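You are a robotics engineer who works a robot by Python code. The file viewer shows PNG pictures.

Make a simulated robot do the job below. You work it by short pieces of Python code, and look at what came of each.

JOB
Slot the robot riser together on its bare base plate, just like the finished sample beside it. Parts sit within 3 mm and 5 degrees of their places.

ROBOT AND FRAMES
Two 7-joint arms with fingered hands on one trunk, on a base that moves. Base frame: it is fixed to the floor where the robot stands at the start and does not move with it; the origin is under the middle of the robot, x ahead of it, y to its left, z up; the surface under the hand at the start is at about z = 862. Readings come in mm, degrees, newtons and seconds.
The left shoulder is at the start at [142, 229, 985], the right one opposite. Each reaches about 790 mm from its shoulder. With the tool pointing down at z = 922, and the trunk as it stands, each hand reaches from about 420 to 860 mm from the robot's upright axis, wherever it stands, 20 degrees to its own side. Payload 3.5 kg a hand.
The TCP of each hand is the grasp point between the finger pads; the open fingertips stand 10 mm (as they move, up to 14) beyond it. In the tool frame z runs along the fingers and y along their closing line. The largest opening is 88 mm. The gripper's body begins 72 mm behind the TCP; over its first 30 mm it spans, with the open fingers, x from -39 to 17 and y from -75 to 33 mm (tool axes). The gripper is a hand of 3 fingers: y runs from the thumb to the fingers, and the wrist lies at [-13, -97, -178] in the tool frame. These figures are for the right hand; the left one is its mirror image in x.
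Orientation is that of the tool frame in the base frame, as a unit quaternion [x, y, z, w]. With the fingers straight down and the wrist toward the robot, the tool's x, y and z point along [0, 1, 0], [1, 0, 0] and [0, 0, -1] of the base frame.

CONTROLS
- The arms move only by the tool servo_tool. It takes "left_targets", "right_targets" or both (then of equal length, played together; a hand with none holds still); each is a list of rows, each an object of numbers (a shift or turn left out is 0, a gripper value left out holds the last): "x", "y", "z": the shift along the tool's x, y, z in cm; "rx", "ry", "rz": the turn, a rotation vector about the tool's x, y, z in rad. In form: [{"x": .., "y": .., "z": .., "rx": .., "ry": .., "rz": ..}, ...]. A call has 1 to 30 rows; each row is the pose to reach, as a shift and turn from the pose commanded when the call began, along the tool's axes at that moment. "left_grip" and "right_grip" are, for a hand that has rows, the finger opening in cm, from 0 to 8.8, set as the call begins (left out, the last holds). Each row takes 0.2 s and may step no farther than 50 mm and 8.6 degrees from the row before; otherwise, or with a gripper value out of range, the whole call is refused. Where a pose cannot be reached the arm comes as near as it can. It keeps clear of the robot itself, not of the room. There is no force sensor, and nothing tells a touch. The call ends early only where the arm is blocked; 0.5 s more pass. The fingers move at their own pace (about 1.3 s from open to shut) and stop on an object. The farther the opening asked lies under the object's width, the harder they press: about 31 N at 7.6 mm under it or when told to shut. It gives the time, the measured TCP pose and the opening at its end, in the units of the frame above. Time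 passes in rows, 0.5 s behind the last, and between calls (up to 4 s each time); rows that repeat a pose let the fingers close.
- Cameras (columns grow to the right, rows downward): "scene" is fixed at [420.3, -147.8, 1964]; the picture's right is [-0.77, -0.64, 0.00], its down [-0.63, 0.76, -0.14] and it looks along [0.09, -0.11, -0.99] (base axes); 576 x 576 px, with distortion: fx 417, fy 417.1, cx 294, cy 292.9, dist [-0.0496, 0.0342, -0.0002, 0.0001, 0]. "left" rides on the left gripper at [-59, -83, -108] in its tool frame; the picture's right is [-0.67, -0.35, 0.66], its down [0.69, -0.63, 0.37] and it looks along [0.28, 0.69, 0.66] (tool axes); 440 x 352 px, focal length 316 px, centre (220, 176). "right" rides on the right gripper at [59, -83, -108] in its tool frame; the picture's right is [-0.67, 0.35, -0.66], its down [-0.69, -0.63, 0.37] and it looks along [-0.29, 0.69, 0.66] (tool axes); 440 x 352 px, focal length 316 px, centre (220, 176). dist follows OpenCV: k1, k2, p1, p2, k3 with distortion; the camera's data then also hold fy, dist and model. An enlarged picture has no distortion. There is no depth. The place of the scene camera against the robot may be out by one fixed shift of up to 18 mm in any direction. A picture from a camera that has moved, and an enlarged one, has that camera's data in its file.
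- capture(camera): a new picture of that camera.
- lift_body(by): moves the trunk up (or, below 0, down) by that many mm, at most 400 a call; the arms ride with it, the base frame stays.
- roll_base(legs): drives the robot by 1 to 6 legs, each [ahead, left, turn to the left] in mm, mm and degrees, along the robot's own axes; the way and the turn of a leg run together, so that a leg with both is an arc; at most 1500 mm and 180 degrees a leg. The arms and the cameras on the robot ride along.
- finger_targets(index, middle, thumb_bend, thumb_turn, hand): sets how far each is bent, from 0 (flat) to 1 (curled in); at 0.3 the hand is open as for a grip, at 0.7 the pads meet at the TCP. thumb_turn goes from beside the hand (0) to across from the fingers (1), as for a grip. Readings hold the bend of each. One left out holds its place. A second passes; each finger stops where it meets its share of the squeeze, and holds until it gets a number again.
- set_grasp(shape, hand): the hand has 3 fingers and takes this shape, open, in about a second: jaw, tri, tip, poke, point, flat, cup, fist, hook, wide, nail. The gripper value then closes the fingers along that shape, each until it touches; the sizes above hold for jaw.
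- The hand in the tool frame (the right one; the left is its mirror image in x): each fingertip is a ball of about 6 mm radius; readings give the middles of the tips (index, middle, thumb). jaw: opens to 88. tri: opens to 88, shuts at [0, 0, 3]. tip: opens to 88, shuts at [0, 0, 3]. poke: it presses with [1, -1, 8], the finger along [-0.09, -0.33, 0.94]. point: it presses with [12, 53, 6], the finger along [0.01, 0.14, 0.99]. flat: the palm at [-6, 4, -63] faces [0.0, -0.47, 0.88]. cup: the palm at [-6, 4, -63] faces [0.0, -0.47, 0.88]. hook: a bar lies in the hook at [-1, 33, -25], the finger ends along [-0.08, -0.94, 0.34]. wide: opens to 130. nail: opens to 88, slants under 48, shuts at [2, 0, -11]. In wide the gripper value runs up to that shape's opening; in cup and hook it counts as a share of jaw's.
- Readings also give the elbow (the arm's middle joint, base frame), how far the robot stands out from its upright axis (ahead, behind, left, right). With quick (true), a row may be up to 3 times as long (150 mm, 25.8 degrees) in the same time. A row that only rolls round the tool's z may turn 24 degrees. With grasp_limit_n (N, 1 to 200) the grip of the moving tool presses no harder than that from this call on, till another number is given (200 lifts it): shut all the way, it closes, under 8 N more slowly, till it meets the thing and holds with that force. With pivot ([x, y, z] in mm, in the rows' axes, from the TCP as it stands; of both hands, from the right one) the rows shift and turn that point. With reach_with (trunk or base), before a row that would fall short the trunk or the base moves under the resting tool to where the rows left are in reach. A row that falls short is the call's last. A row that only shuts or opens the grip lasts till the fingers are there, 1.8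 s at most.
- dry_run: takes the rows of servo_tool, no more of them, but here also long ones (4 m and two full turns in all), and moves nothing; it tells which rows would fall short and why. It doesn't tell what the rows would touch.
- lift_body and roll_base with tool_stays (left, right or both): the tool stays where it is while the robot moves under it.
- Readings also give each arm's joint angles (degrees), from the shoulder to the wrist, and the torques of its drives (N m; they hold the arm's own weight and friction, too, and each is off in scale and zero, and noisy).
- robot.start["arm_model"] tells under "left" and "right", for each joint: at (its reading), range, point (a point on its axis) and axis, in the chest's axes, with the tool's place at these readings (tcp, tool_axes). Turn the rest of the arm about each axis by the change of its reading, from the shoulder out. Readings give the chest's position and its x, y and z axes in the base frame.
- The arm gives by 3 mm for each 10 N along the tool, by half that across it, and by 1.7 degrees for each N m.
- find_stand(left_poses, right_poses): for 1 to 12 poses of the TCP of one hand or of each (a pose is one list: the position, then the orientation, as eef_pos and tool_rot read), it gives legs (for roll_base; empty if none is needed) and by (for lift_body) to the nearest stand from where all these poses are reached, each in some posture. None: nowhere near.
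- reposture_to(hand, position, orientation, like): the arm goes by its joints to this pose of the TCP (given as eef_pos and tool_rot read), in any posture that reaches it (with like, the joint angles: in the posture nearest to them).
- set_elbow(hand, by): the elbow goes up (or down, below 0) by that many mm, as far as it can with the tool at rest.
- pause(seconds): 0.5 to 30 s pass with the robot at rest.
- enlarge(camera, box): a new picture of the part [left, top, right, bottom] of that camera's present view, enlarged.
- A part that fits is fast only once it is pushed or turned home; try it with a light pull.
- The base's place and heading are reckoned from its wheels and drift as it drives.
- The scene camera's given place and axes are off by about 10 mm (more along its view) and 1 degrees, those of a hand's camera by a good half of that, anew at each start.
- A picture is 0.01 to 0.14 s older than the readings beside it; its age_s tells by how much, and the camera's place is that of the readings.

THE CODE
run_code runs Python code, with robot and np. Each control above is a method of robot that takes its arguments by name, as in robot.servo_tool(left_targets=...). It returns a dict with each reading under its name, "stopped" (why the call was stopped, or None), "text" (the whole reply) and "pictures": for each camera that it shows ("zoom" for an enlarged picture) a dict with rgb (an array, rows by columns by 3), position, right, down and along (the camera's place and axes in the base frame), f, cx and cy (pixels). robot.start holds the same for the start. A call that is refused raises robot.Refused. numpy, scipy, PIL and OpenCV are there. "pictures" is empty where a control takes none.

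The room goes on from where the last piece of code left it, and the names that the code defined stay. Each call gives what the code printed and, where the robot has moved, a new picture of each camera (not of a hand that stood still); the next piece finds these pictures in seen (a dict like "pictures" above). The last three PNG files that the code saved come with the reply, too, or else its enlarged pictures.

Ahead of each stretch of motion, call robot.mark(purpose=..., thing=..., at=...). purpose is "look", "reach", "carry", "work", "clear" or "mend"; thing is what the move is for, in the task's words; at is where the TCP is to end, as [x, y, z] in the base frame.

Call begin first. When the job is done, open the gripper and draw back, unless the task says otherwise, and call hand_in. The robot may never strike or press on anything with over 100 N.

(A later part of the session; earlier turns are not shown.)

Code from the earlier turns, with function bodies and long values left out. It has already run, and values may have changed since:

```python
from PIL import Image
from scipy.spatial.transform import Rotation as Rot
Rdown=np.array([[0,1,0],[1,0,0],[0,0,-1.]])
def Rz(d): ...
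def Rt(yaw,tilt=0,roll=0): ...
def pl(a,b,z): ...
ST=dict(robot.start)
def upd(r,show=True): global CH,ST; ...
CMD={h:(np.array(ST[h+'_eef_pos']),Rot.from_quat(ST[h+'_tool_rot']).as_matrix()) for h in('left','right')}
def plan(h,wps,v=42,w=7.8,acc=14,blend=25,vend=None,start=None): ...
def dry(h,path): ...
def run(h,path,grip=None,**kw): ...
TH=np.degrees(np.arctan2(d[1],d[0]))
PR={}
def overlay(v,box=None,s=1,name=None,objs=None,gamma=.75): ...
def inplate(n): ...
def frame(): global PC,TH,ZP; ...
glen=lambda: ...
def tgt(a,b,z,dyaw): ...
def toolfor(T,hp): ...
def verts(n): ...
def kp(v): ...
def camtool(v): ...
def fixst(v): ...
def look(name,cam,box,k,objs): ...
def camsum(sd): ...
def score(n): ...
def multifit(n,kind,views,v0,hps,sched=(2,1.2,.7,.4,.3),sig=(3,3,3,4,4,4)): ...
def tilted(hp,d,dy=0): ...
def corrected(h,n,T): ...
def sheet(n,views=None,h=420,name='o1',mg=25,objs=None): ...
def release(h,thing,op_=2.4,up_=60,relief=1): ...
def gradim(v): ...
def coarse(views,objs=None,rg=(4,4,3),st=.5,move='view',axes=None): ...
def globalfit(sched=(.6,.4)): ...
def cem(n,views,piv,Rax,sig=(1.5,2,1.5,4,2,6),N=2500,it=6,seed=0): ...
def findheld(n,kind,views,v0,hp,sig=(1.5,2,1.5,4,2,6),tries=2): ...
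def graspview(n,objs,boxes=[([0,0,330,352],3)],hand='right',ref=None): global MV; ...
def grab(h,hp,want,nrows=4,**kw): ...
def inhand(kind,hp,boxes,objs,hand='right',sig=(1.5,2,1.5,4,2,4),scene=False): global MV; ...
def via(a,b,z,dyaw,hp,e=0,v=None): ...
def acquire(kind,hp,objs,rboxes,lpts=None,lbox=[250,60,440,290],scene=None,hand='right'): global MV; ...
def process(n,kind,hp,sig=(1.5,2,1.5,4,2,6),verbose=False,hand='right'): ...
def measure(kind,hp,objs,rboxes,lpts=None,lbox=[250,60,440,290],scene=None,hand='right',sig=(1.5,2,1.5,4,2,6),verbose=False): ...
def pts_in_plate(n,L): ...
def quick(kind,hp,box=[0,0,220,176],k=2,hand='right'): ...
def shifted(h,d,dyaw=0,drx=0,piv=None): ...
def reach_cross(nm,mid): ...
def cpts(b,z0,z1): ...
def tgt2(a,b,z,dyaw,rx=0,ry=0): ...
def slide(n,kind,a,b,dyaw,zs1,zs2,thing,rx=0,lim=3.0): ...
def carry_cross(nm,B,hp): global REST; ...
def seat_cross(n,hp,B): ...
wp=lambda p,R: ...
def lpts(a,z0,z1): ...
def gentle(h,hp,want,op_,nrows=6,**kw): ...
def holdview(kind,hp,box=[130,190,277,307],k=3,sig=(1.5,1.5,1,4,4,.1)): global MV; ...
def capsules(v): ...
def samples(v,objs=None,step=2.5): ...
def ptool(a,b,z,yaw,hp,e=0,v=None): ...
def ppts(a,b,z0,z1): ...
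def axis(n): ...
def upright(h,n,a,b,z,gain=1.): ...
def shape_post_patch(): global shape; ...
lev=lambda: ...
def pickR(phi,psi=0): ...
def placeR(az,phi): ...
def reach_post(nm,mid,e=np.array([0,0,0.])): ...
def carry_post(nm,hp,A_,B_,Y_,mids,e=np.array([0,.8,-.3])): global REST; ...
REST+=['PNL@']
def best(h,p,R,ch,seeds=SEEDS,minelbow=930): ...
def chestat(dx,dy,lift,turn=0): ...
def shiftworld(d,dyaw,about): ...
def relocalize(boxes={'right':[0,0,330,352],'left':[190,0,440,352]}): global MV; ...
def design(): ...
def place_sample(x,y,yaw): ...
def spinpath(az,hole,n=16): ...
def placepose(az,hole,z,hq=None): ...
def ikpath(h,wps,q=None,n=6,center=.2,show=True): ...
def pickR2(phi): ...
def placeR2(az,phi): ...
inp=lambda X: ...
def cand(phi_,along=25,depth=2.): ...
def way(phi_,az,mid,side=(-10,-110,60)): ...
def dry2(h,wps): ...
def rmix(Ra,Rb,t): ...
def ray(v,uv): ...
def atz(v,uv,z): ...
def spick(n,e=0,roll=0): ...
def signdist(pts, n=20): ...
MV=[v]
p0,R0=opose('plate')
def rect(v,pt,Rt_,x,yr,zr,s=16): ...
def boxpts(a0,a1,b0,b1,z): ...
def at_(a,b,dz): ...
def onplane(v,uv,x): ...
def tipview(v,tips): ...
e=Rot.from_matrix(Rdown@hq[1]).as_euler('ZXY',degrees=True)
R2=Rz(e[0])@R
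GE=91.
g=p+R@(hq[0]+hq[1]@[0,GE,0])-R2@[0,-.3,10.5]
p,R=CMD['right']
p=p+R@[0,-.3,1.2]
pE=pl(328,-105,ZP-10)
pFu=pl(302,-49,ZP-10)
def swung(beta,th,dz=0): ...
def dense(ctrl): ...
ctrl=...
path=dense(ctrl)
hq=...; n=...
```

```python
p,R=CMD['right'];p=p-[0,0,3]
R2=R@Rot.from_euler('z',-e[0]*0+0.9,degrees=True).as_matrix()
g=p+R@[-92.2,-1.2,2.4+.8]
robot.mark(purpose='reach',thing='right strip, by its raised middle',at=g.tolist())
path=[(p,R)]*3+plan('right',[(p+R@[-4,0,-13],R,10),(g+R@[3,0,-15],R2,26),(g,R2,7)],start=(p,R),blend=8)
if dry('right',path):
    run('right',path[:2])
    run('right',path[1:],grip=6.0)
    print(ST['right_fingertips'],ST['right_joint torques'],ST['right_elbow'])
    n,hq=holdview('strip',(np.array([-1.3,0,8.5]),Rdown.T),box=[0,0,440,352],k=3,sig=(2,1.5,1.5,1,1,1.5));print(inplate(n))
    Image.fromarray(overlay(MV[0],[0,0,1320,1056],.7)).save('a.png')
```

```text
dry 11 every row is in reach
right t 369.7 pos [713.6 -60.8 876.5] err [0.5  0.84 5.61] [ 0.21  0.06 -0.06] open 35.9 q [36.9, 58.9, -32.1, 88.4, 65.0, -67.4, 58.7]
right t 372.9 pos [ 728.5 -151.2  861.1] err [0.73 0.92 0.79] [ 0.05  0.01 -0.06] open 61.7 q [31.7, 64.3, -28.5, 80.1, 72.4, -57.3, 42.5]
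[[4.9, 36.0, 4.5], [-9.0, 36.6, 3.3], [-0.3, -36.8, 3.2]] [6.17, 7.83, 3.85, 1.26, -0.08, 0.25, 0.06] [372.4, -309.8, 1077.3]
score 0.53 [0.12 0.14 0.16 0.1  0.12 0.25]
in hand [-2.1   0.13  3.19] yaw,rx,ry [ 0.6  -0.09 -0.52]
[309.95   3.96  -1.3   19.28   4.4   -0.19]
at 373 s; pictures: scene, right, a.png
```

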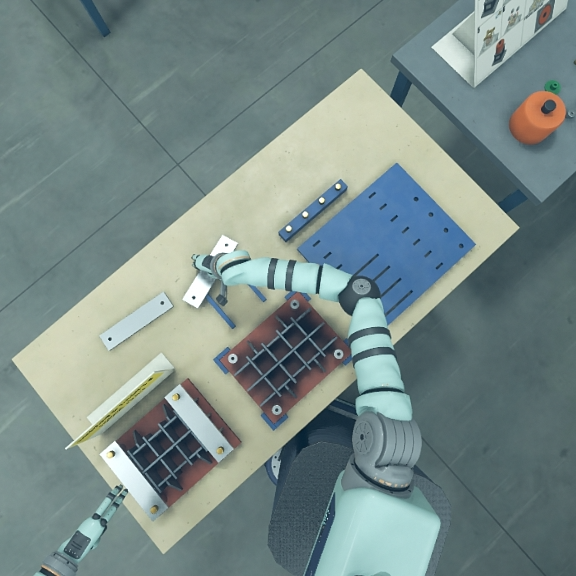

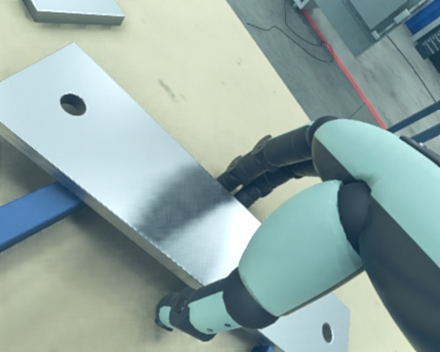

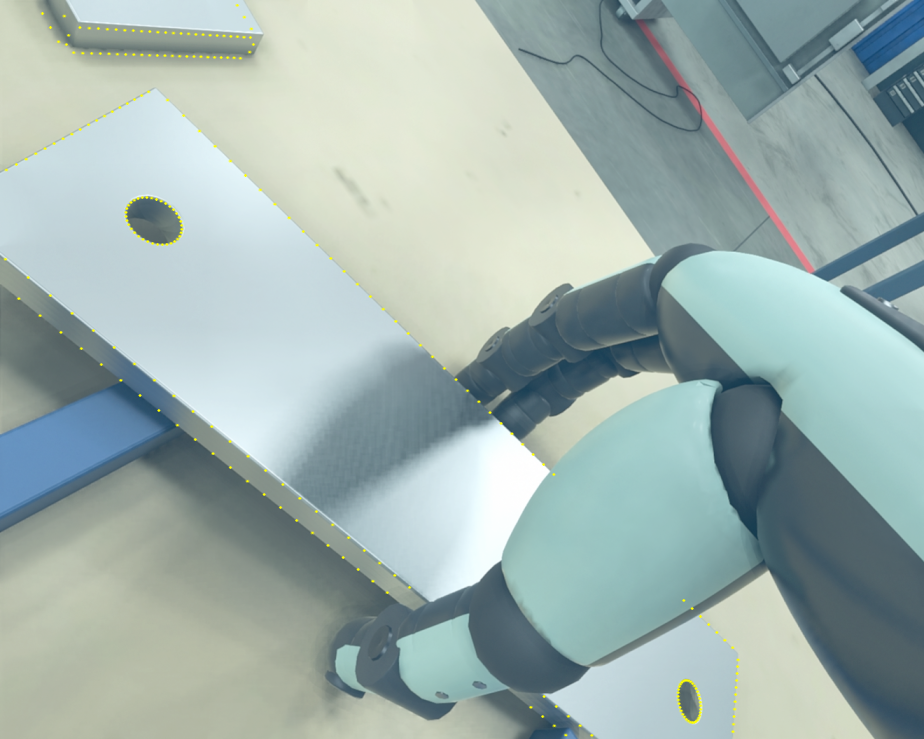

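```python
p,R=CMD['right'];p=p+R@[-.6,0,-4.2]
run('right',[(p,R)]*2)
n,hq=holdview('strip',(np.array([-1.5,0,7.6]),hq[1]),box=[0,0,440,352],k=3,sig=(1.5,1.5,1.5,.5,.5,.5))
if not 6.5<hq[0][2]<8.7: p=p+R@[0,0,(hq[0][2]-7.8)*.8]
run('right',[(p,R)]*6,grip=0);print(ST['right_fingertips'],ST['right_bend'],ST['right_joint torques'])
n,hq=holdview('strip',(np.array([-1.5,0,7.8]),hq[1]),box=[0,0,440,352],k=3,sig=(1.5,1.5,1.5,.7,.7,1))
if hq[0][2]<9.2 and ST['right_opening']<43:
    robot.mark(purpose='carry',thing='right strip',at=pl(0,-105,ZP+58).tolist())
    RL=Rt(TH+19,0,0)
    run('right',plan('right',[(p+[0,0,9],R,5),(p+[0,0,20],RL,9)],blend=4));print(ST['right_fingertips'],ST['right_bend'],ST['right_joint torques'])
    n,hq=holdview('strip',hq,box=[0,0,440,352],k=3,sig=(1,1,1,1.5,1,1.5));print(inplate(n))
Image.fromarray(overlay(MV[0],[0,0,1320,1056],.7,objs=[n])).save('a.png')
```

```text
right t 373.5 pos [ 726.6 -151.9  863.5] err [-1.33  1.14 -0.95] [-0.03  0.09 -0.13] open 61.7 q [31.5, 64.9, -28.3, 80.8, 72.8, -57.8, 42.9]
score 0.52 [0.12 0.14 0.16 0.1  0.13 0.26]
in hand [-1.64  1.5   7.32] yaw,rx,ry [ 0.64 -0.04 -0.5 ]
right t 376.0 pos [ 727.8 -150.9  864.1] err [-0.13  2.14 -0.35] [-0.03  0.09 -0.13] open 37.2 q [31.7, 64.9, -28.4, 80.7, 72.8, -58.0, 43.0]
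[[4.7, 27.5, 4.0], [-9.3, 28.9, 2.7], [-0.2, -26.8, 2.5]] [0.49, 0.49, 0.55, 1.0] [8.19, 7.16, 4.48, 2.07, 0.2, 1.01, 0.09]
score 0.53 [0.12 0.14 0.16 0.1  0.13 0.26]
in hand [-2.02  0.66  7.34] yaw,rx,ry [ 0.23 -0.07 -0.69]
right t 377.3 pos [ 725.5 -151.8  886.5] err [-2.43  1.24  2.05] [ 0.16  0.01 -0.26] open 36.7 q [33.0, 67.0, -29.0, 85.1, 70.2, -63.0, 48.2]
[[5.8, 27.8, 2.9], [-9.3, 28.9, 3.8], [-0.2, -26.8, 2.5]] [0.5, 0.49, 0.55, 1.0] [9.16, 9.13, 5.84, 1.57, -0.35, 0.91, 0.07]
score 0.53 [0.12 0.12 0.17 0.1  0.12 0.27]
in hand [-1.87  0.71  8.03] yaw,rx,ry [ 1.48  2.39 -0.77]
[308.65   2.07  17.77  20.13   2.52  -0.64]
at 377 s; pictures: scene, right, a.png
```

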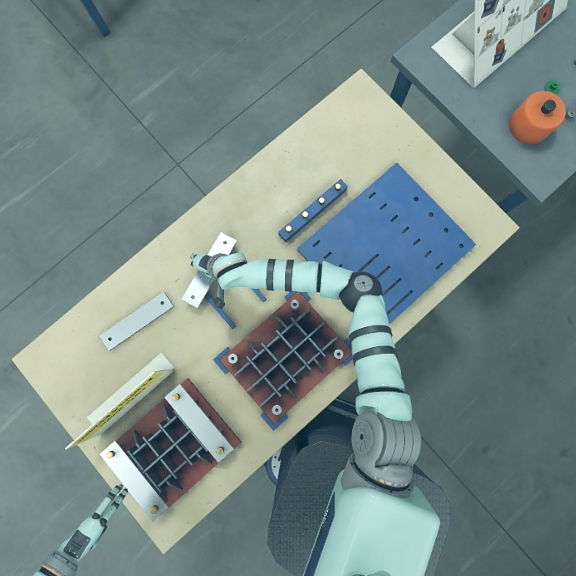

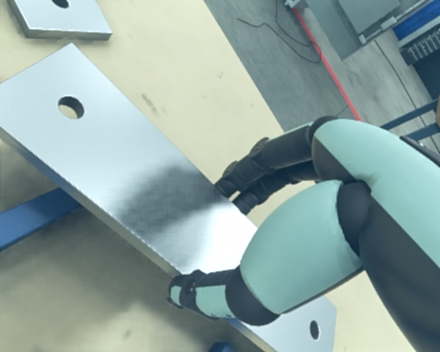

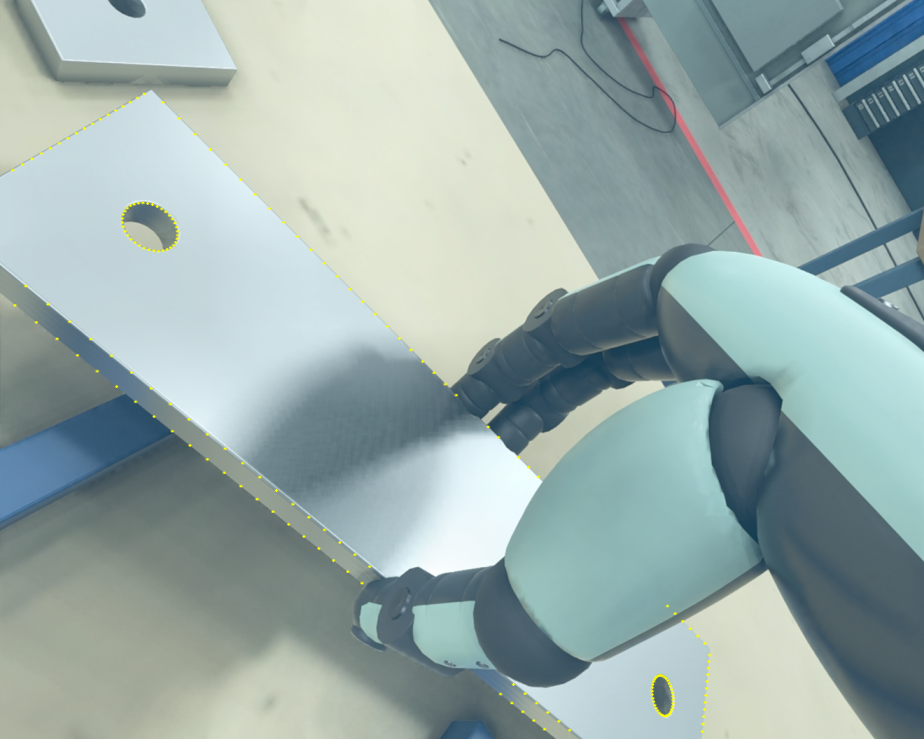

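```python
def sp(a,b,z,dyaw,hp_): return toolfor(tgt(a,b,z,dyaw),hp_)
hs=hq
W=[(*sp(292,0,52,24,hs),22),(*sp(235,-15,70,36,hs),32),(*sp(25,-98,70,86,hs),36),(*sp(0,-105,60,90,hs),12)]
path=plan('right',W,v=36,w=6.5,acc=9,blend=25);print(len(path))
if dry('right',path):
    run('right',path);print(ST['right_fingertips'],ST['right_bend'],ST['right_joint torques'],ST['right_elbow'])
    n,hq=measure('strip',hq,REST,[([0,0,440,352],3)],lbox=None,scene=True,sig=(1.5,1,1,1.5,2.5,3))
    Image.fromarray(overlay(MV[0],[0,0,1320,1056],.7)).save('a.png');sheet(n,MV[1:],h=600,name='b',mg=30)
```

```text
17
dry 17 every row is in reach
right t 381.1 pos [ 400.2 -204.2  929.8] err [-2.83  4.27  2.5 ] [ 0.17  0.25 -0.14] open 36.5 q [52.3, 128.3, -95.5, 132.3, 162.9, -30.6, -96.3]
[[5.8, 27.8, 2.9], [-9.3, 28.9, 3.8], [0.9, -26.7, 3.7]] [0.5, 0.49, 0.55, 1.0] [1.57, 6.07, 3.38, -0.19, 0.48, -0.21, 0.1] [211.7, -372.7, 1329.6]
H155 in plate [  -5.02 -103.19   61.01   89.15    1.55    0.29] sd [0.08 0.08 0.17 0.05 0.09 0.21] score 0.54 0.66 [0.99, 1.0] tool-cmd [-4.12  2.81  2.08]
in hand [-1.21  0.56  9.07] yaw,rx,ry [ 0.59  3.85 -0.58]
at 381 s; pictures: scene, right, a.png, b.png
```

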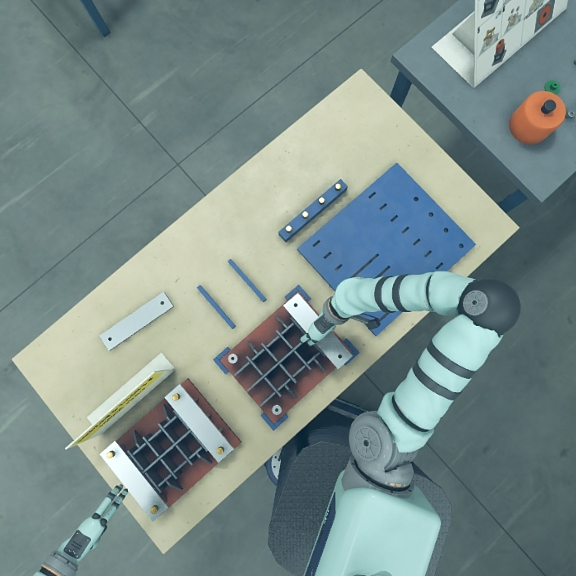

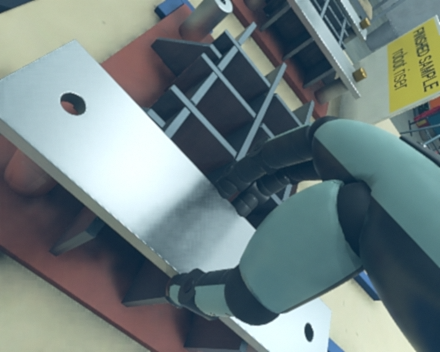

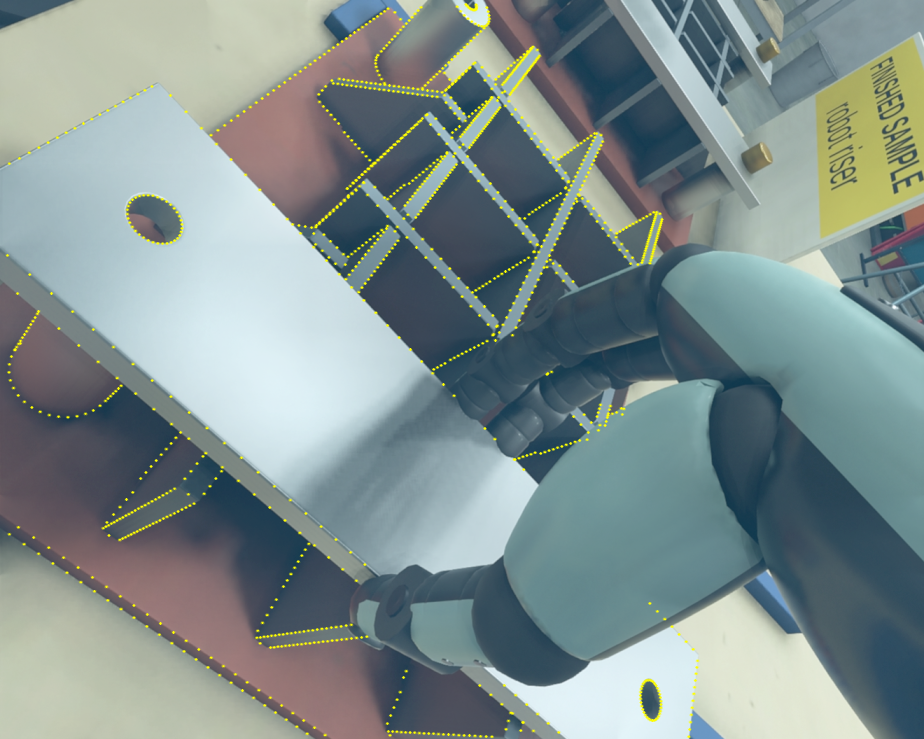

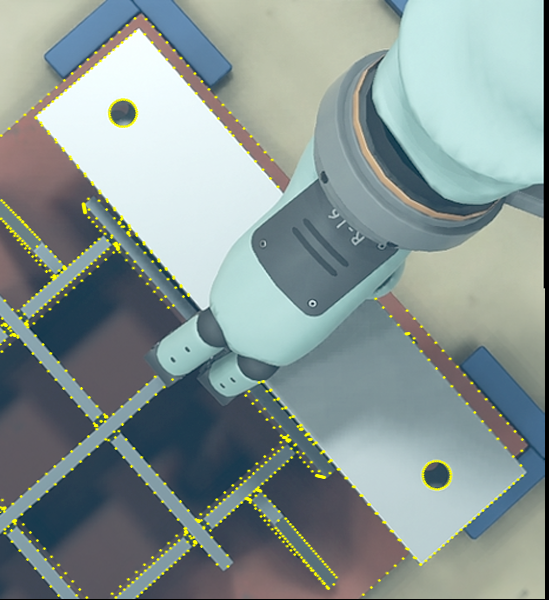

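```python
ip=inplate(n)
T=corrected('right',n,tgt2(ip[0]*.15,-105+(ip[1]+105)*.15,52.3,90,-.3,0))
path=plan('right',[(T[0],T[1],6)]);print(len(path))
if dry('right',path):
    run('right',path);print(ST['right_fingertips'],ST['right_bend'],ST['right_joint torques'],ST['right_elbow'])
    n,hq=measure('strip',hq,REST,[([0,0,440,352],3)],lbox=None,scene=True,sig=(.7,.7,.7,1,1,1.5))
    sheet(n,MV[1:],h=600,name='b',mg=30)
```

```text
2
dry 2 every row is in reach
right t 382.0 pos [ 405.9 -208.4  921. ] err [-0.89  2.26  2.33] [-0.    0.19  0.06] open 36.5 q [58.8, 126.8, -102.4, 130.7, 160.2, -29.9, -97.7]
[[5.8, 27.8, 2.9], [-9.3, 28.9, 3.8], [0.9, -26.7, 3.7]] [0.5, 0.49, 0.55, 1.0] [1.61, 5.11, 3.32, 0.03, 0.48, 0.05, 0.03] [215.5, -379.2, 1321.6]
H156 in plate [   1.52 -105.5    52.62   90.25    0.04    0.05] sd [0.08 0.08 0.17 0.05 0.09 0.21] score 0.52 0.62 [0.97, 0.98] tool-cmd [-2.03  1.7   2.26]
in hand [-1.18  0.5   9.06] yaw,rx,ry [ 0.61  4.11 -0.54]
at 382 s; pictures: scene, right, b.png
```

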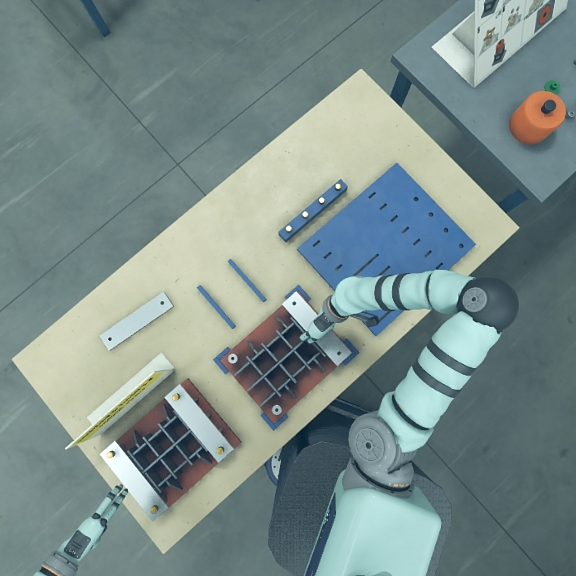

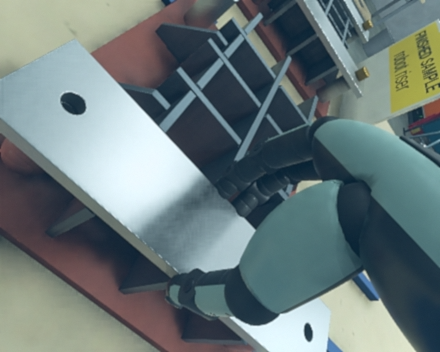

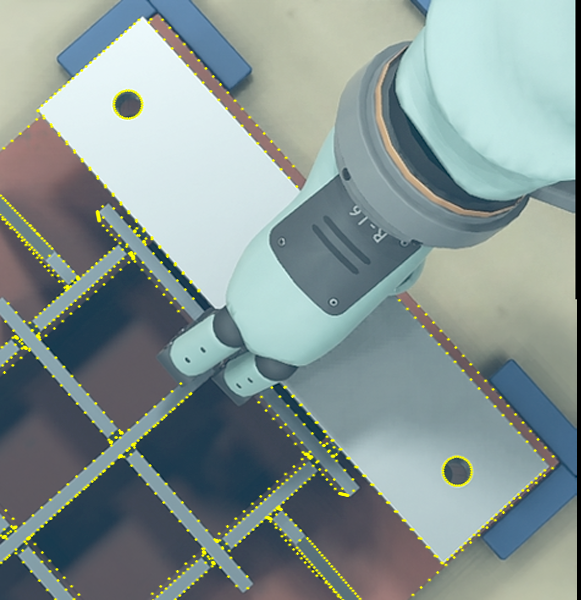

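```python
T1=shifted('right',[-1.0,.35,-1.2],-.2);T2=shifted('right',[-1.0,.35,-3.2],-.2)
run('right',[T1,T2]);print(ST['right_fingertips'],ST['right_joint torques'])
n,hq=measure('strip',hq,REST,[([0,0,440,352],3)],lbox=None,scene=True,sig=(.7,.7,.7,1,1,1.5))
print(pts_in_plate(n,[[0,85,0],[0,-85,0]]));print([inplate(x)[:3] for x in('PNR@','PFR@')])
sheet(n,MV[1:],h=600,name='b',mg=30)
```

```text
right t 382.8 pos [ 404.3 -205.9  920.5] err [-1.56  4.24  5.03] [ 0.35  0.04 -0.3 ] open 36.1 q [62.7, 127.2, -106.3, 131.0, 158.1, -29.6, -96.1]
[[4.5, 28.1, 3.4], [-9.8, 28.0, 2.1], [2.3, -29.2, 3.4]] [0.95, 4.21, 1.78, 0.07, 0.02, -0.01, -0.08]
H157 in plate [  -0.72 -104.84   52.25   88.38    0.62   -0.49] sd [0.08 0.08 0.17 0.05 0.09 0.21] score 0.49 0.65 [0.99, 1.0] tool-cmd [-2.7   2.42  5.15]
in hand [-0.61  0.12  9.09] yaw,rx,ry [-0.74  4.87 -0.77]
[[ -85.68 -102.43   53.17]
 [  84.24 -107.25   51.33]]
[array([ -84.84, -104.7 ,    0.01]), array([  84.81, -105.37,    0.  ])]
at 383 s; pictures: scene, b.png
```

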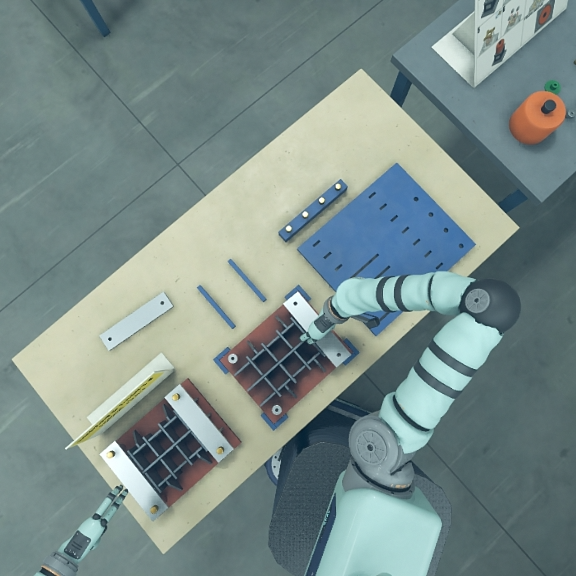

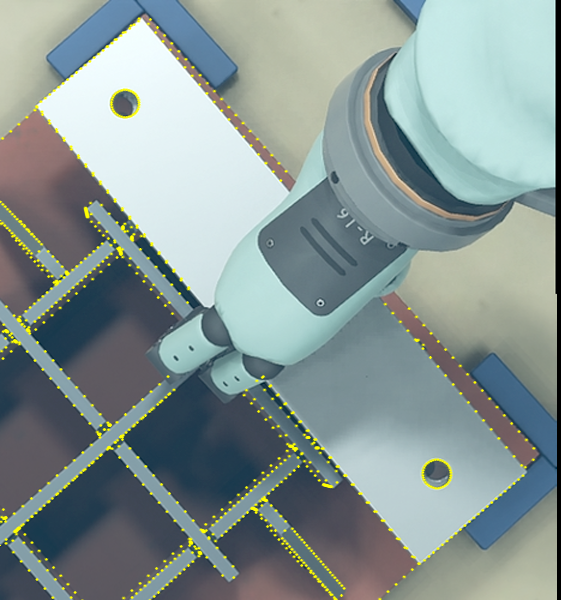

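```python
p,R=CMD['right'];piv=p+R0@[0,28,-6]
T1=shifted('right',[.4,-.2,1.5],1.4,1.0,piv);T2=shifted('right',[.4,-.2,-.3],1.4,2.4,piv)
run('right',[T1,T2]);print(ST['right_fingertips'],ST['right_joint torques'])
n,hq=measure('strip',hq,REST,[([0,0,440,352],3)],lbox=None,scene=True,sig=(.7,.7,.7,1,1,1.5))
print(pts_in_plate(n,[[0,85,0],[0,-85,0],[-25,50,0],[-25,-50,0],[25,0,0]]))
sheet(n,MV[1:],h=600,name='b',mg=30)
```

```text
right t 383.6 pos [ 406.5 -208.3  918.8] err [-0.36  2.44  4.81] [ 0.21  0.22 -0.23] open 36.1 q [70.1, 126.9, -113.4, 128.4, 160.8, -33.5, -98.9]
[[5.5, 28.2, 2.3], [-9.8, 28.0, 2.1], [2.3, -29.2, 3.4]] [0.55, 3.72, 2.34, -0.51, -0.15, 0.34, -0.03]
H158 in plate [   0.96 -105.27   51.35   89.16    0.05   -2.08] sd [0.08 0.09 0.17 0.05 0.09 0.2 ] score 0.49 0.61 [0.98, 1.0] tool-cmd [-1.71  2.01  5.41]
in hand [-0.31  0.05  8.75] yaw,rx,ry [-1.3   4.12 -0.08]
[[ -84.03 -104.02   51.43]
 [  85.95 -106.52   51.28]
 [ -49.4  -129.52   50.49]
 [  50.59 -130.98   50.4 ]
 [   1.33  -80.29   52.26]]
at 384 s; pictures: scene, b.png
```

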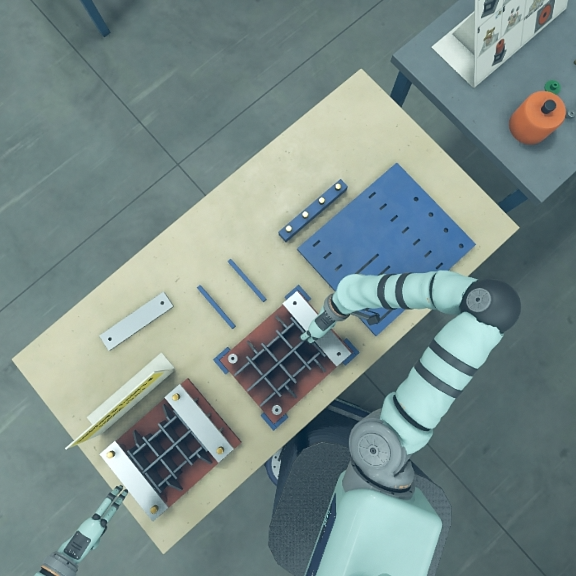

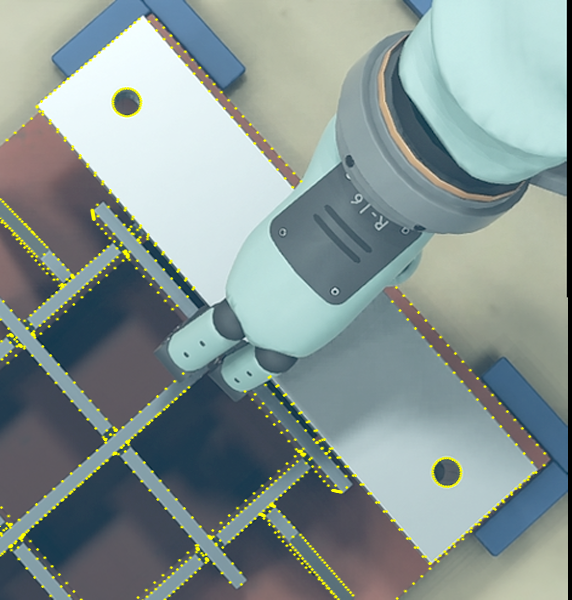

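```python
T1=shifted('right',[-.8,.1,0],.75,0)
run('right',[T1]);print(ST['right_fingertips'],ST['right_joint torques'])
n,hq=measure('strip',hq,REST,[([0,0,440,352],3)],lbox=None,scene=True,sig=(.7,.7,.7,1,1,1.5))
print(pts_in_plate(n,[[0,85,0],[0,-85,0],[-25,50,0],[-25,-50,0],[25,0,0]]))
sheet(n,MV[1:],h=600,name='b',mg=30)
```

```text
right t 384.1 pos [ 406.4 -208.2  918.7] err [0.31 2.31 4.71] [ 0.28  0.09 -0.18] open 36.1 q [70.2, 126.8, -113.5, 128.3, 160.9, -34.2, -99.3]
[[5.3, 27.9, 3.2], [-9.8, 28.0, 2.1], [3.1, -27.8, 2.3]] [0.25, 3.46, 2.18, 0.01, -0.18, 0.12, -0.04]
H159 in plate [   0.84 -105.24   51.32   89.38    0.04   -2.12] sd [0.08 0.09 0.16 0.05 0.09 0.2 ] score 0.49 0.62 [0.97, 1.0] tool-cmd [-1.02  1.83  5.33]
in hand [-0.3   0.01  8.7 ] yaw,rx,ry [-1.89  4.15  0.05]
[[ -84.15 -104.31   51.37]
 [  85.84 -106.16   51.26]
 [ -49.43 -129.67   50.43]
 [  50.57 -130.76   50.36]
 [   1.11  -80.25   52.24]]
at 384 s; pictures: scene, b.png
```

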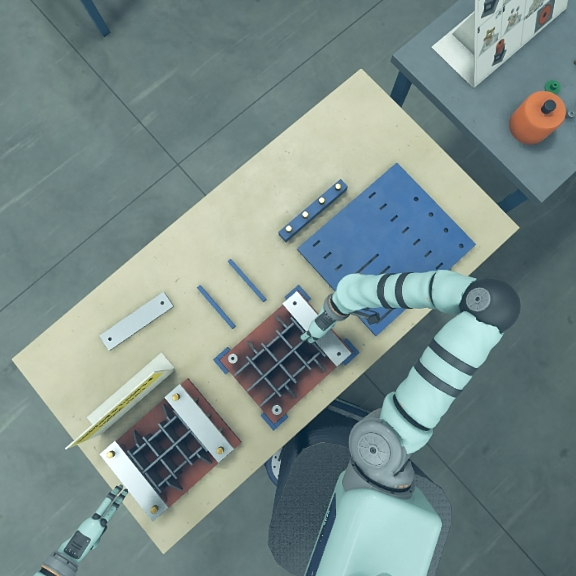

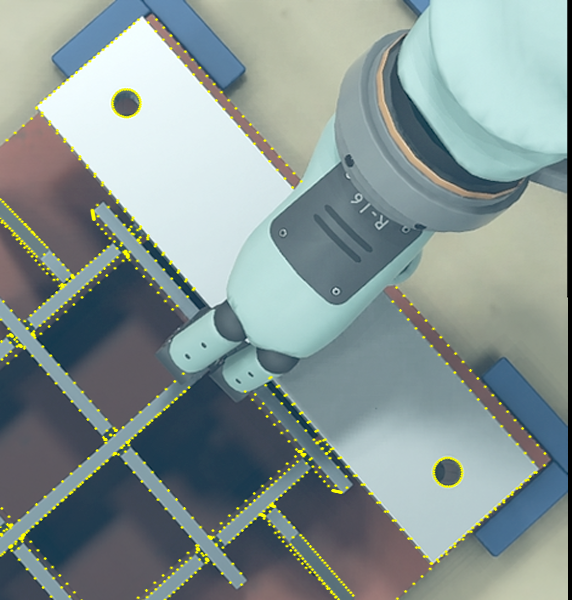

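```python
T1=shifted('right',[-.3,0,1.3],0,0)
run('right',[T1]);print(ST['right_fingertips'],ST['right_joint torques'])
n,hq=measure('strip',hq,REST,[([0,0,440,352],3)],lbox=None,scene=True,sig=(.7,.7,.7,1,1,1.5))
print(pts_in_plate(n,[[0,85,0],[0,-85,0],[-25,50,0],[-25,-50,0],[25,0,0]]))
sheet(n,MV[1:],h=600,name='b',mg=30)
```

```text
right t 384.6 pos [ 406.2 -208.2  918.8] err [0.41 2.26 3.51] [ 0.06  0.11 -0.3 ] open 36.1 q [73.4, 127.3, -116.0, 128.3, 158.5, -34.7, -97.0]
[[5.3, 27.9, 3.2], [-9.8, 28.0, 2.1], [1.8, -27.6, 3.6]] [0.58, 2.69, 1.95, -0.38, -0.03, -0.13, -0.08]
H160 in plate [   0.86 -105.24   51.22   89.54    0.05   -2.13] sd [0.08 0.09 0.16 0.05 0.09 0.2 ] score 0.49 0.6 [0.99, 0.99] tool-cmd [-0.84  1.77  4.  ]
in hand [-0.44  0.06  8.78] yaw,rx,ry [-1.67  4.13 -0.1 ]
[[ -84.13 -104.56   51.3 ]
 [  85.86 -105.92   51.14]
 [ -49.33 -129.82   50.34]
 [  50.66 -130.62   50.25]
 [   1.07  -80.26   52.15]]
at 385 s; pictures: scene, b.png
```

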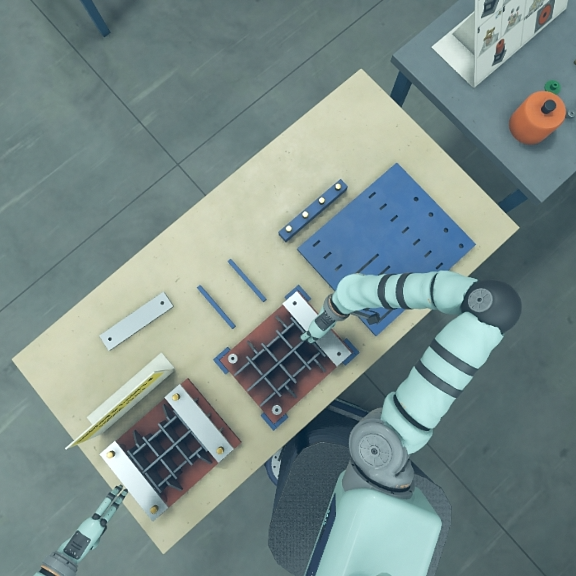

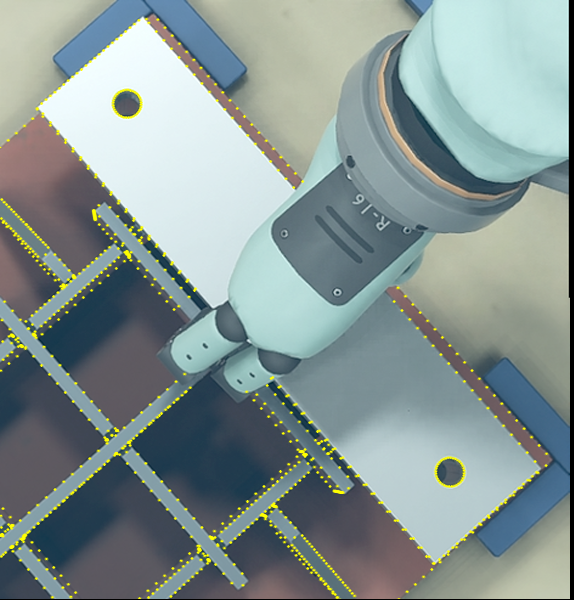

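```python
run('right',[shifted('right',[-.8,0,.4],0,0),shifted('right',[-1.5,0,.6],0,0)]);print(ST['right_fingertips'],ST['right_joint torques'])
n,hq=measure('strip',hq,REST,[([0,0,440,352],3)],lbox=None,scene=True,sig=(.7,.7,.7,1,1,1.5))
print(pts_in_plate(n,[[0,85,0],[0,-85,0],[-25,50,0],[-25,-50,0],[25,0,0]]))
sheet(n,MV[1:],h=600,name='b',mg=30)
```

```text
right t 385.3 pos [ 401.6 -208.   918.4] err [-2.72  2.2   2.51] [ 0.06  0.11 -0.3 ] open 35.9 q [76.8, 128.4, -118.8, 128.8, 155.8, -35.4, -94.6]
[[5.3, 27.9, 3.2], [-8.8, 28.8, 2.6], [-0.3, -28.1, 3.1]] [0.87, 2.21, 2.34, 0.02, 0.18, -0.29, 0.03]
H161 in plate [  -0.25 -105.41   51.25   92.31    0.02   -2.07] sd [0.08 0.09 0.16 0.05 0.09 0.21] score 0.5 0.63 [0.98, 1.0] tool-cmd [-1.86  1.73  3.44]
in hand [-1.73  0.09  8.89] yaw,rx,ry [ 1.07  4.21 -0.16]
[[ -85.18 -108.84   51.29]
 [  84.68 -101.98   51.22]
 [ -49.2  -132.39   50.37]
 [  50.72 -128.35   50.33]
 [  -1.26  -80.44   52.16]]
at 385 s; pictures: scene, b.png
```

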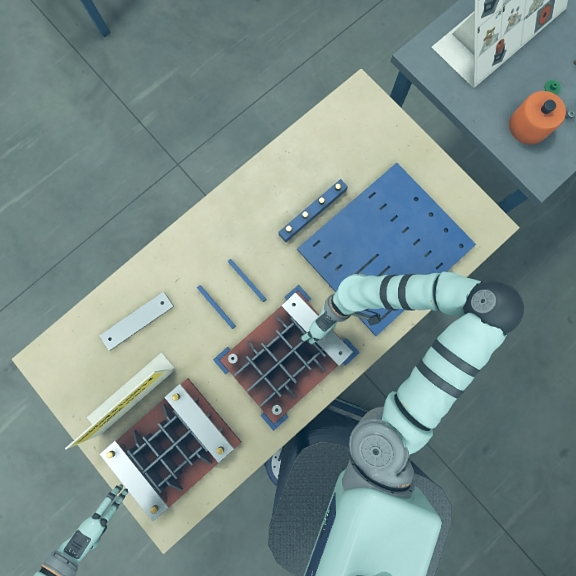

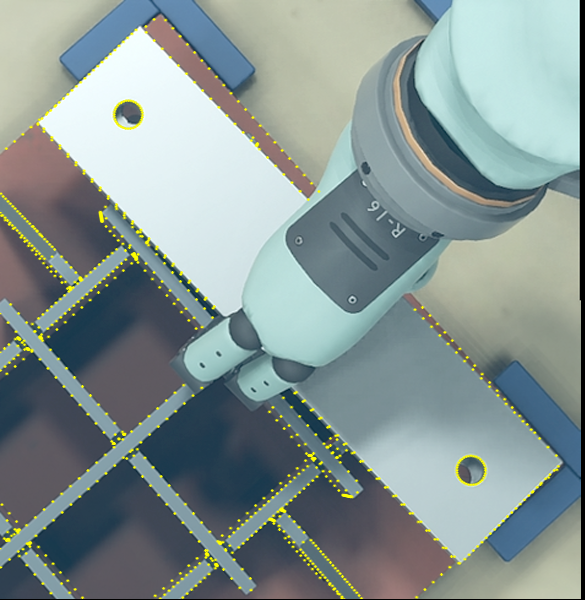

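```python
run('right',[shifted('right',[0,0,0],-1.5,0),shifted('right',[0,.1,0],-2.9,0)]);print(ST['right_fingertips'],ST['right_joint torques'])
n,hq=measure('strip',hq,REST,[([0,0,440,352],3)],lbox=None,scene=True,sig=(.7,.7,.7,1,1,1.5))
print(pts_in_plate(n,[[0,85,0],[0,-85,0],[-25,50,0],[-25,-50,0],[25,0,0]]))
sheet(n,MV[1:],h=600,name='b',mg=30)
print({k:round(v,2) for k,v in PR.items() if '.' not in k})
```

```text
right t 386.0 pos [ 402.6 -206.7  920.4] err [-1.73  3.41  4.51] [ 0.03 -0.08  0.06] open 35.9 q [76.4, 129.0, -119.1, 129.7, 155.4, -32.9, -94.0]
[[6.1, 28.3, 2.6], [-8.8, 28.8, 2.6], [-0.7, -28.1, 3.1]] [0.94, 2.02, 2.43, -0.14, 0.2, -0.12, -0.03]
H162 in plate [  -1.15 -105.56   51.22   90.56   -0.02   -1.99] sd [0.08 0.09 0.17 0.05 0.09 0.21] score 0.5 0.61 [0.99, 1.0] tool-cmd [-2.97  1.81  3.45]
in hand [-1.91  0.07  8.95] yaw,rx,ry [ 1.99  4.31 -0.21]
[[ -86.15 -106.39   51.19]
 [  83.85 -104.73   51.25]
 [ -50.9  -131.03   50.33]
 [  49.09 -130.06   50.37]
 [  -1.39  -80.58   52.09]]
{'Lh': np.float64(129.98), 'H': np.float64(50.0), 'pitch': np.float64(50.02), 'hb': np.float64(105.01), 'ha': np.float64(85.01), 'sw': np.float64(5.99), 'ch': np.float64(1.86), 'chz': np.float64(3.13), 'sdm': np.float64(25.79), 'sdo': np.float64(24.33), 'sdcb': np.float64(26.04), 'sdct': np.float64(24.4), 't': np.float64(4.89), 'tw': np.float64(22.0), 'td': np.float64(8.06), 'tc': np.float64(1.5), 'Ch': np.float64(65.88), 'g1': np.float64(18.99), 'g2': np.float64(25.99), 'gH': np.float64(44.95), 'gf': np.float64(11.98), 'ge': np.float64(9.81), 'pa': np.float64(110.0), 'pb': np.float64(140.0), 'pt': np.float64(9.71), 'psw': np.float64(5.96), 'psl': np.float64(22.99), 'ga': np.float64(72.5), 'phr': np.float64(6.41), 'ra': np.float64(160.04), 'rb': np.float64(190.12),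 'rt': np.float64(11.42), 'ba': np.float64(14.97), 'bb': np.float64(115.0), 'bt': np.float64(29.79), 'por': np.float64(11.94), 'poH': np.float64(49.93), 'pohr': np.float64(4.38), 'pgr': 5.95, 'pgl': 8.0, 'pir': np.float64(7.85), 'piH': np.float64(14.57), 'psr': np.float64(4.0), 'psl2': np.float64(20.0), 'sa': np.float64(24.73), 'sb': np.float64(104.77), 'st': np.float64(7.71), 'shr': np.float64(4.96)}
at 386 s; pictures: scene, b.png
```

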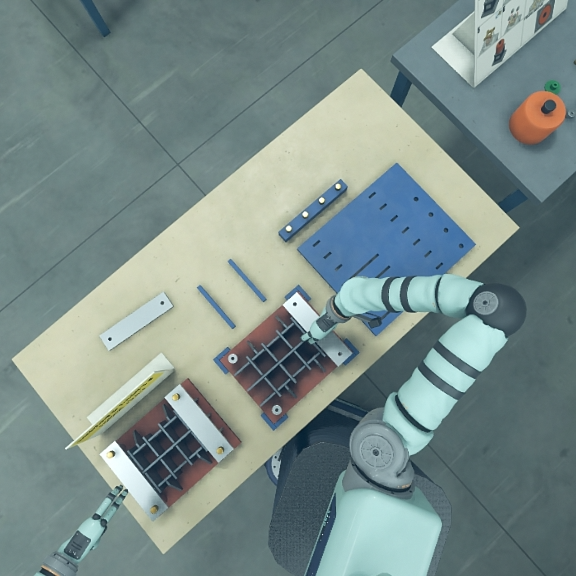

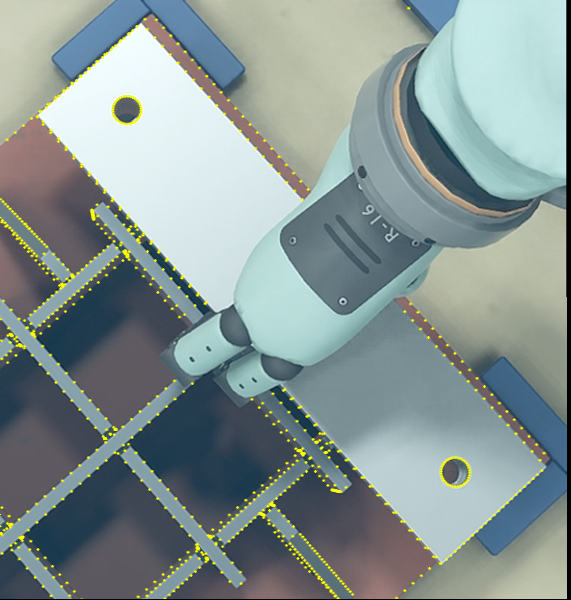

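```python
run('right',[shifted('right',[.7,.5,0],0,0)]);print(ST['right_fingertips'],ST['right_joint torques'])
n,hq=measure('strip',hq,REST,[([0,0,440,352],3)],lbox=None,scene=True,sig=(.7,.7,.7,1,1,1.5))
print(pts_in_plate(n,[[0,85,0],[0,-85,0],[-25,50,0],[-25,-50,0],[25,0,0]]))
sheet(n,MV[1:],h=600,name='b',mg=30)
```

```text
right t 386.3 pos [ 402.8 -206.8  920.4] err [-2.31  2.93  4.51] [ 0.06  0.15 -0.16] open 35.9 q [76.4, 129.0, -119.1, 129.7, 155.4, -33.0, -94.0]
[[6.1, 28.3, 2.6], [-8.8, 28.8, 2.6], [-0.7, -28.1, 3.1]] [0.71, 2.45, 2.61, -0.16, 0.07, 0.26, -0.06]
H163 in plate [  -1.09 -105.56   51.21   90.52   -0.     -1.98] sd [0.08 0.09 0.17 0.05 0.09 0.21] score 0.5 0.6 [1.0, 1.0] tool-cmd [-3.6   1.4   3.41]
in hand [-1.83  0.07  8.91] yaw,rx,ry [ 1.94  4.27 -0.13]
[[ -86.09 -106.34   51.21]
 [  83.9  -104.78   51.21]
 [ -50.86 -131.     50.34]
 [  49.13 -130.09   50.35]
 [  -1.32  -80.58   52.07]]
at 386 s; pictures: scene, b.png
```

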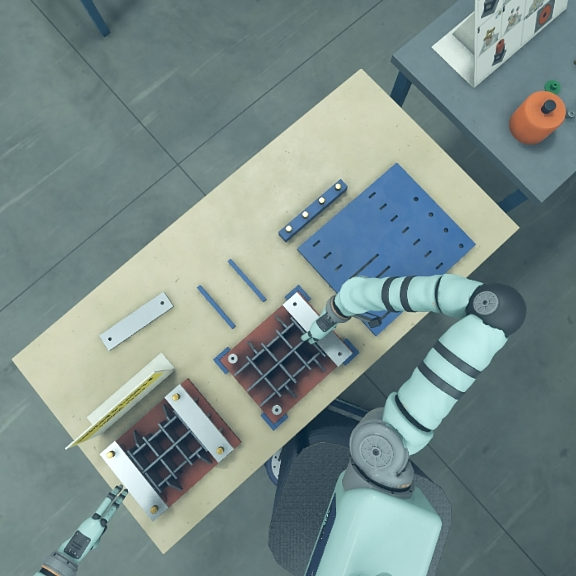

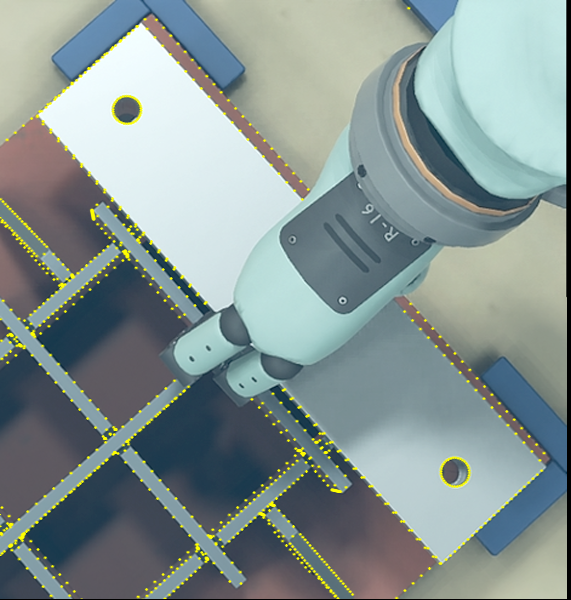

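```python
run('right',[shifted('right',[.8,.4,0],0,0)]);print(ST['right_fingertips'],ST['right_joint torques'])
n,hq=measure('strip',hq,REST,[([0,0,440,352],3)],lbox=None,scene=True,sig=(.7,.7,.7,1,1,1.5))
print(pts_in_plate(n,[[0,85,0],[0,-85,0],[-25,50,0],[-25,-50,0],[25,0,0]]))
sheet(n,MV[1:],h=600,name='b',mg=30)
```

```text
right t 386.8 pos [ 403.  -206.8  920.4] err [-2.96  2.67  4.51] [ 0.17  0.13 -0.04] open 35.9 q [76.5, 128.9, -119.1, 129.5, 155.5, -33.1, -94.0]
[[6.1, 28.3, 2.6], [-8.8, 28.8, 2.6], [-0.7, -28.1, 3.1]] [1.24, 2.4, 2.97, -0.59, 0.07, 0.66, -0.04]
H164 in plate [  -0.88 -105.56   51.28   90.54    0.05   -1.92] sd [0.08 0.09 0.17 0.05 0.09 0.21] score 0.5 0.6 [0.99, 1.0] tool-cmd [-4.2   1.14  3.47]
in hand [-1.79  0.04  8.89] yaw,rx,ry [ 1.92  4.26 -0.1 ]
[[ -85.87 -106.35   51.35]
 [  84.12 -104.76   51.22]
 [ -50.64 -131.01   50.48]
 [  49.35 -130.07   50.4 ]
 [  -1.11  -80.57   52.12]]
at 387 s; pictures: scene, b.png
```

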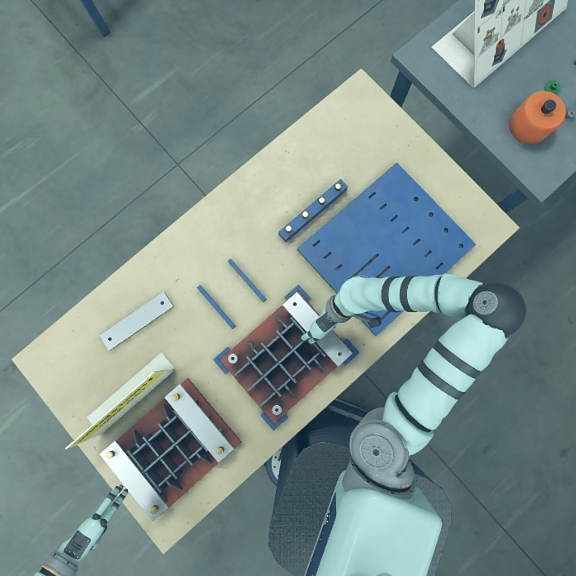

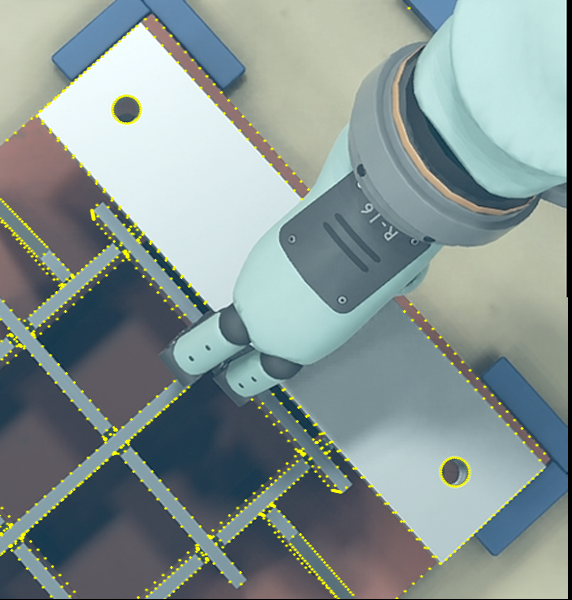

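```python
run('right',[shifted('right',[.6,.6,0],-.6,0)]);print(ST['right_fingertips'],ST['right_joint torques'])
n,hq=measure('strip',hq,REST,[([0,0,440,352],3)],lbox=None,scene=True,sig=(.7,.7,.7,1,1,1.5))
print(pts_in_plate(n,[[0,85,0],[0,-85,0],[-25,50,0],[-25,-50,0],[25,0,0]]))
sheet(n,MV[1:],h=600,name='b',mg=30)
```

```text
right t 387.4 pos [ 402.9 -206.8  919.9] err [-3.75  2.18  4.01] [-0.07 -0.06  0.09] open 36.3 q [76.2, 128.8, -118.7, 129.8, 154.9, -32.1, -93.3]
[[4.3, 28.7, 2.1], [-10.0, 28.5, 2.8], [2.2, -27.7, 2.9]] [0.96, 2.61, 2.6, -0.08, 0.24, 0.4, -0.03]
H165 in plate [  -0.18 -104.69   51.35   86.26   -0.01   -1.99] sd [0.08 0.09 0.17 0.05 0.09 0.2 ] score 0.48 0.62 [0.99, 1.0] tool-cmd [-3.7   1.19  3.63]
in hand [-1.39  0.15  8.96] yaw,rx,ry [-1.74  4.21 -0.06]
[[ -85.    -99.16   51.34]
 [  84.64 -110.23   51.37]
 [ -51.7  -126.37   50.47]
 [  48.09 -132.88   50.49]
 [   1.45  -79.76   52.22]]
at 387 s; pictures: scene, b.png
```

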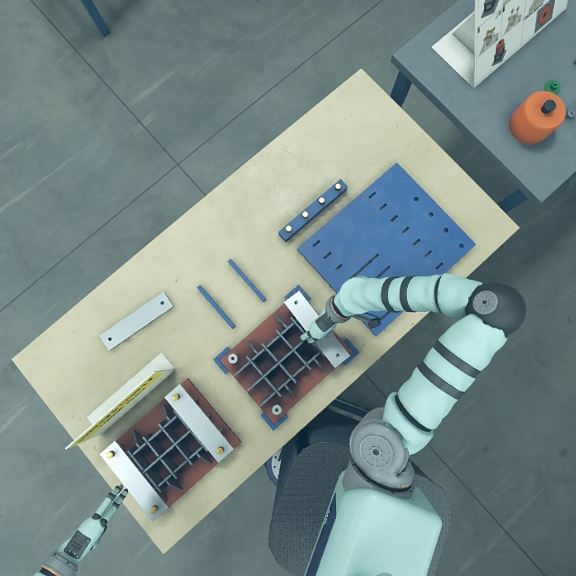

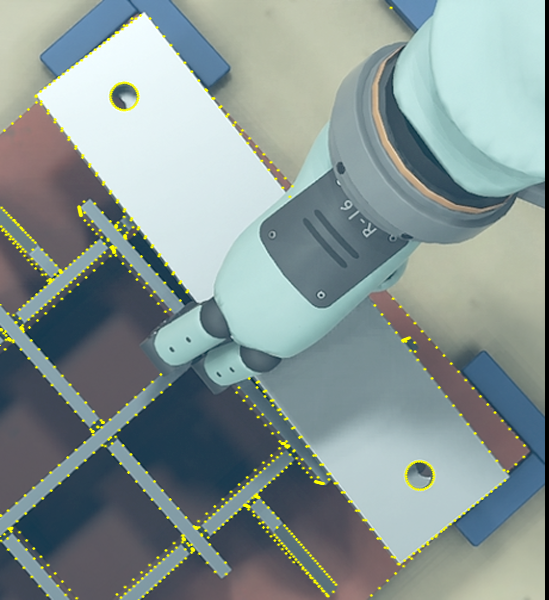

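```python
print(ST['clock'],inplate(n),CMD['right'][0])
robot.mark(purpose='carry',thing='right strip, holes over the posts',at=CMD['right'][0].tolist())
run('right',[shifted('right',[0,0,0],y_,0) for y_ in(1.2,2.4,3.2)]);print(ST['right_fingertips'],ST['right_joint torques'])
n,hq=measure('strip',hq,REST,[([0,0,440,352],3)],lbox=None,scene=True,sig=(.7,.7,.7,1,1,2.))
print(pts_in_plate(n,[[0,85,0],[0,-85,0],[-25,50,0],[-25,-50,0],[25,0,0]]))
sheet(n,MV[1:],h=600,name='b',mg=30)
```

```text
387.4 [  -0.18 -104.69   51.35   86.26   -0.01   -1.99] [ 406.65 -208.98  915.89]
right t 388.2 pos [ 404.1 -207.2  918.9] err [-2.55  1.78  3.01] [0.07 0.22 0.  ] open 36.4 q [76.9, 128.0, -118.7, 128.6, 155.9, -35.1, -94.4]
[[3.1, 27.5, 2.3], [-10.0, 28.5, 2.8], [1.4, -27.1, 2.9]] [1.19, 2.01, 2.91, -0.01, 0.16, 0.13, 0.02]
H166 in plate [   0.48 -104.31   51.11   87.75    0.07   -1.98] sd [0.08 0.09 0.17 0.05 0.09 0.2 ] score 0.49 0.62 [0.96, 0.97] tool-cmd [-2.6   1.2   3.32]
in hand [-1.05  0.2   8.87] yaw,rx,ry [-3.27  4.1   0.23]
[[ -84.45 -100.98   51.21]
 [  85.42 -107.65   51.01]
 [ -50.46 -127.32   50.3 ]
 [  49.46 -131.24   50.18]
 [   1.46  -79.35   51.97]]
at 388 s; pictures: scene, right, b.png
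```

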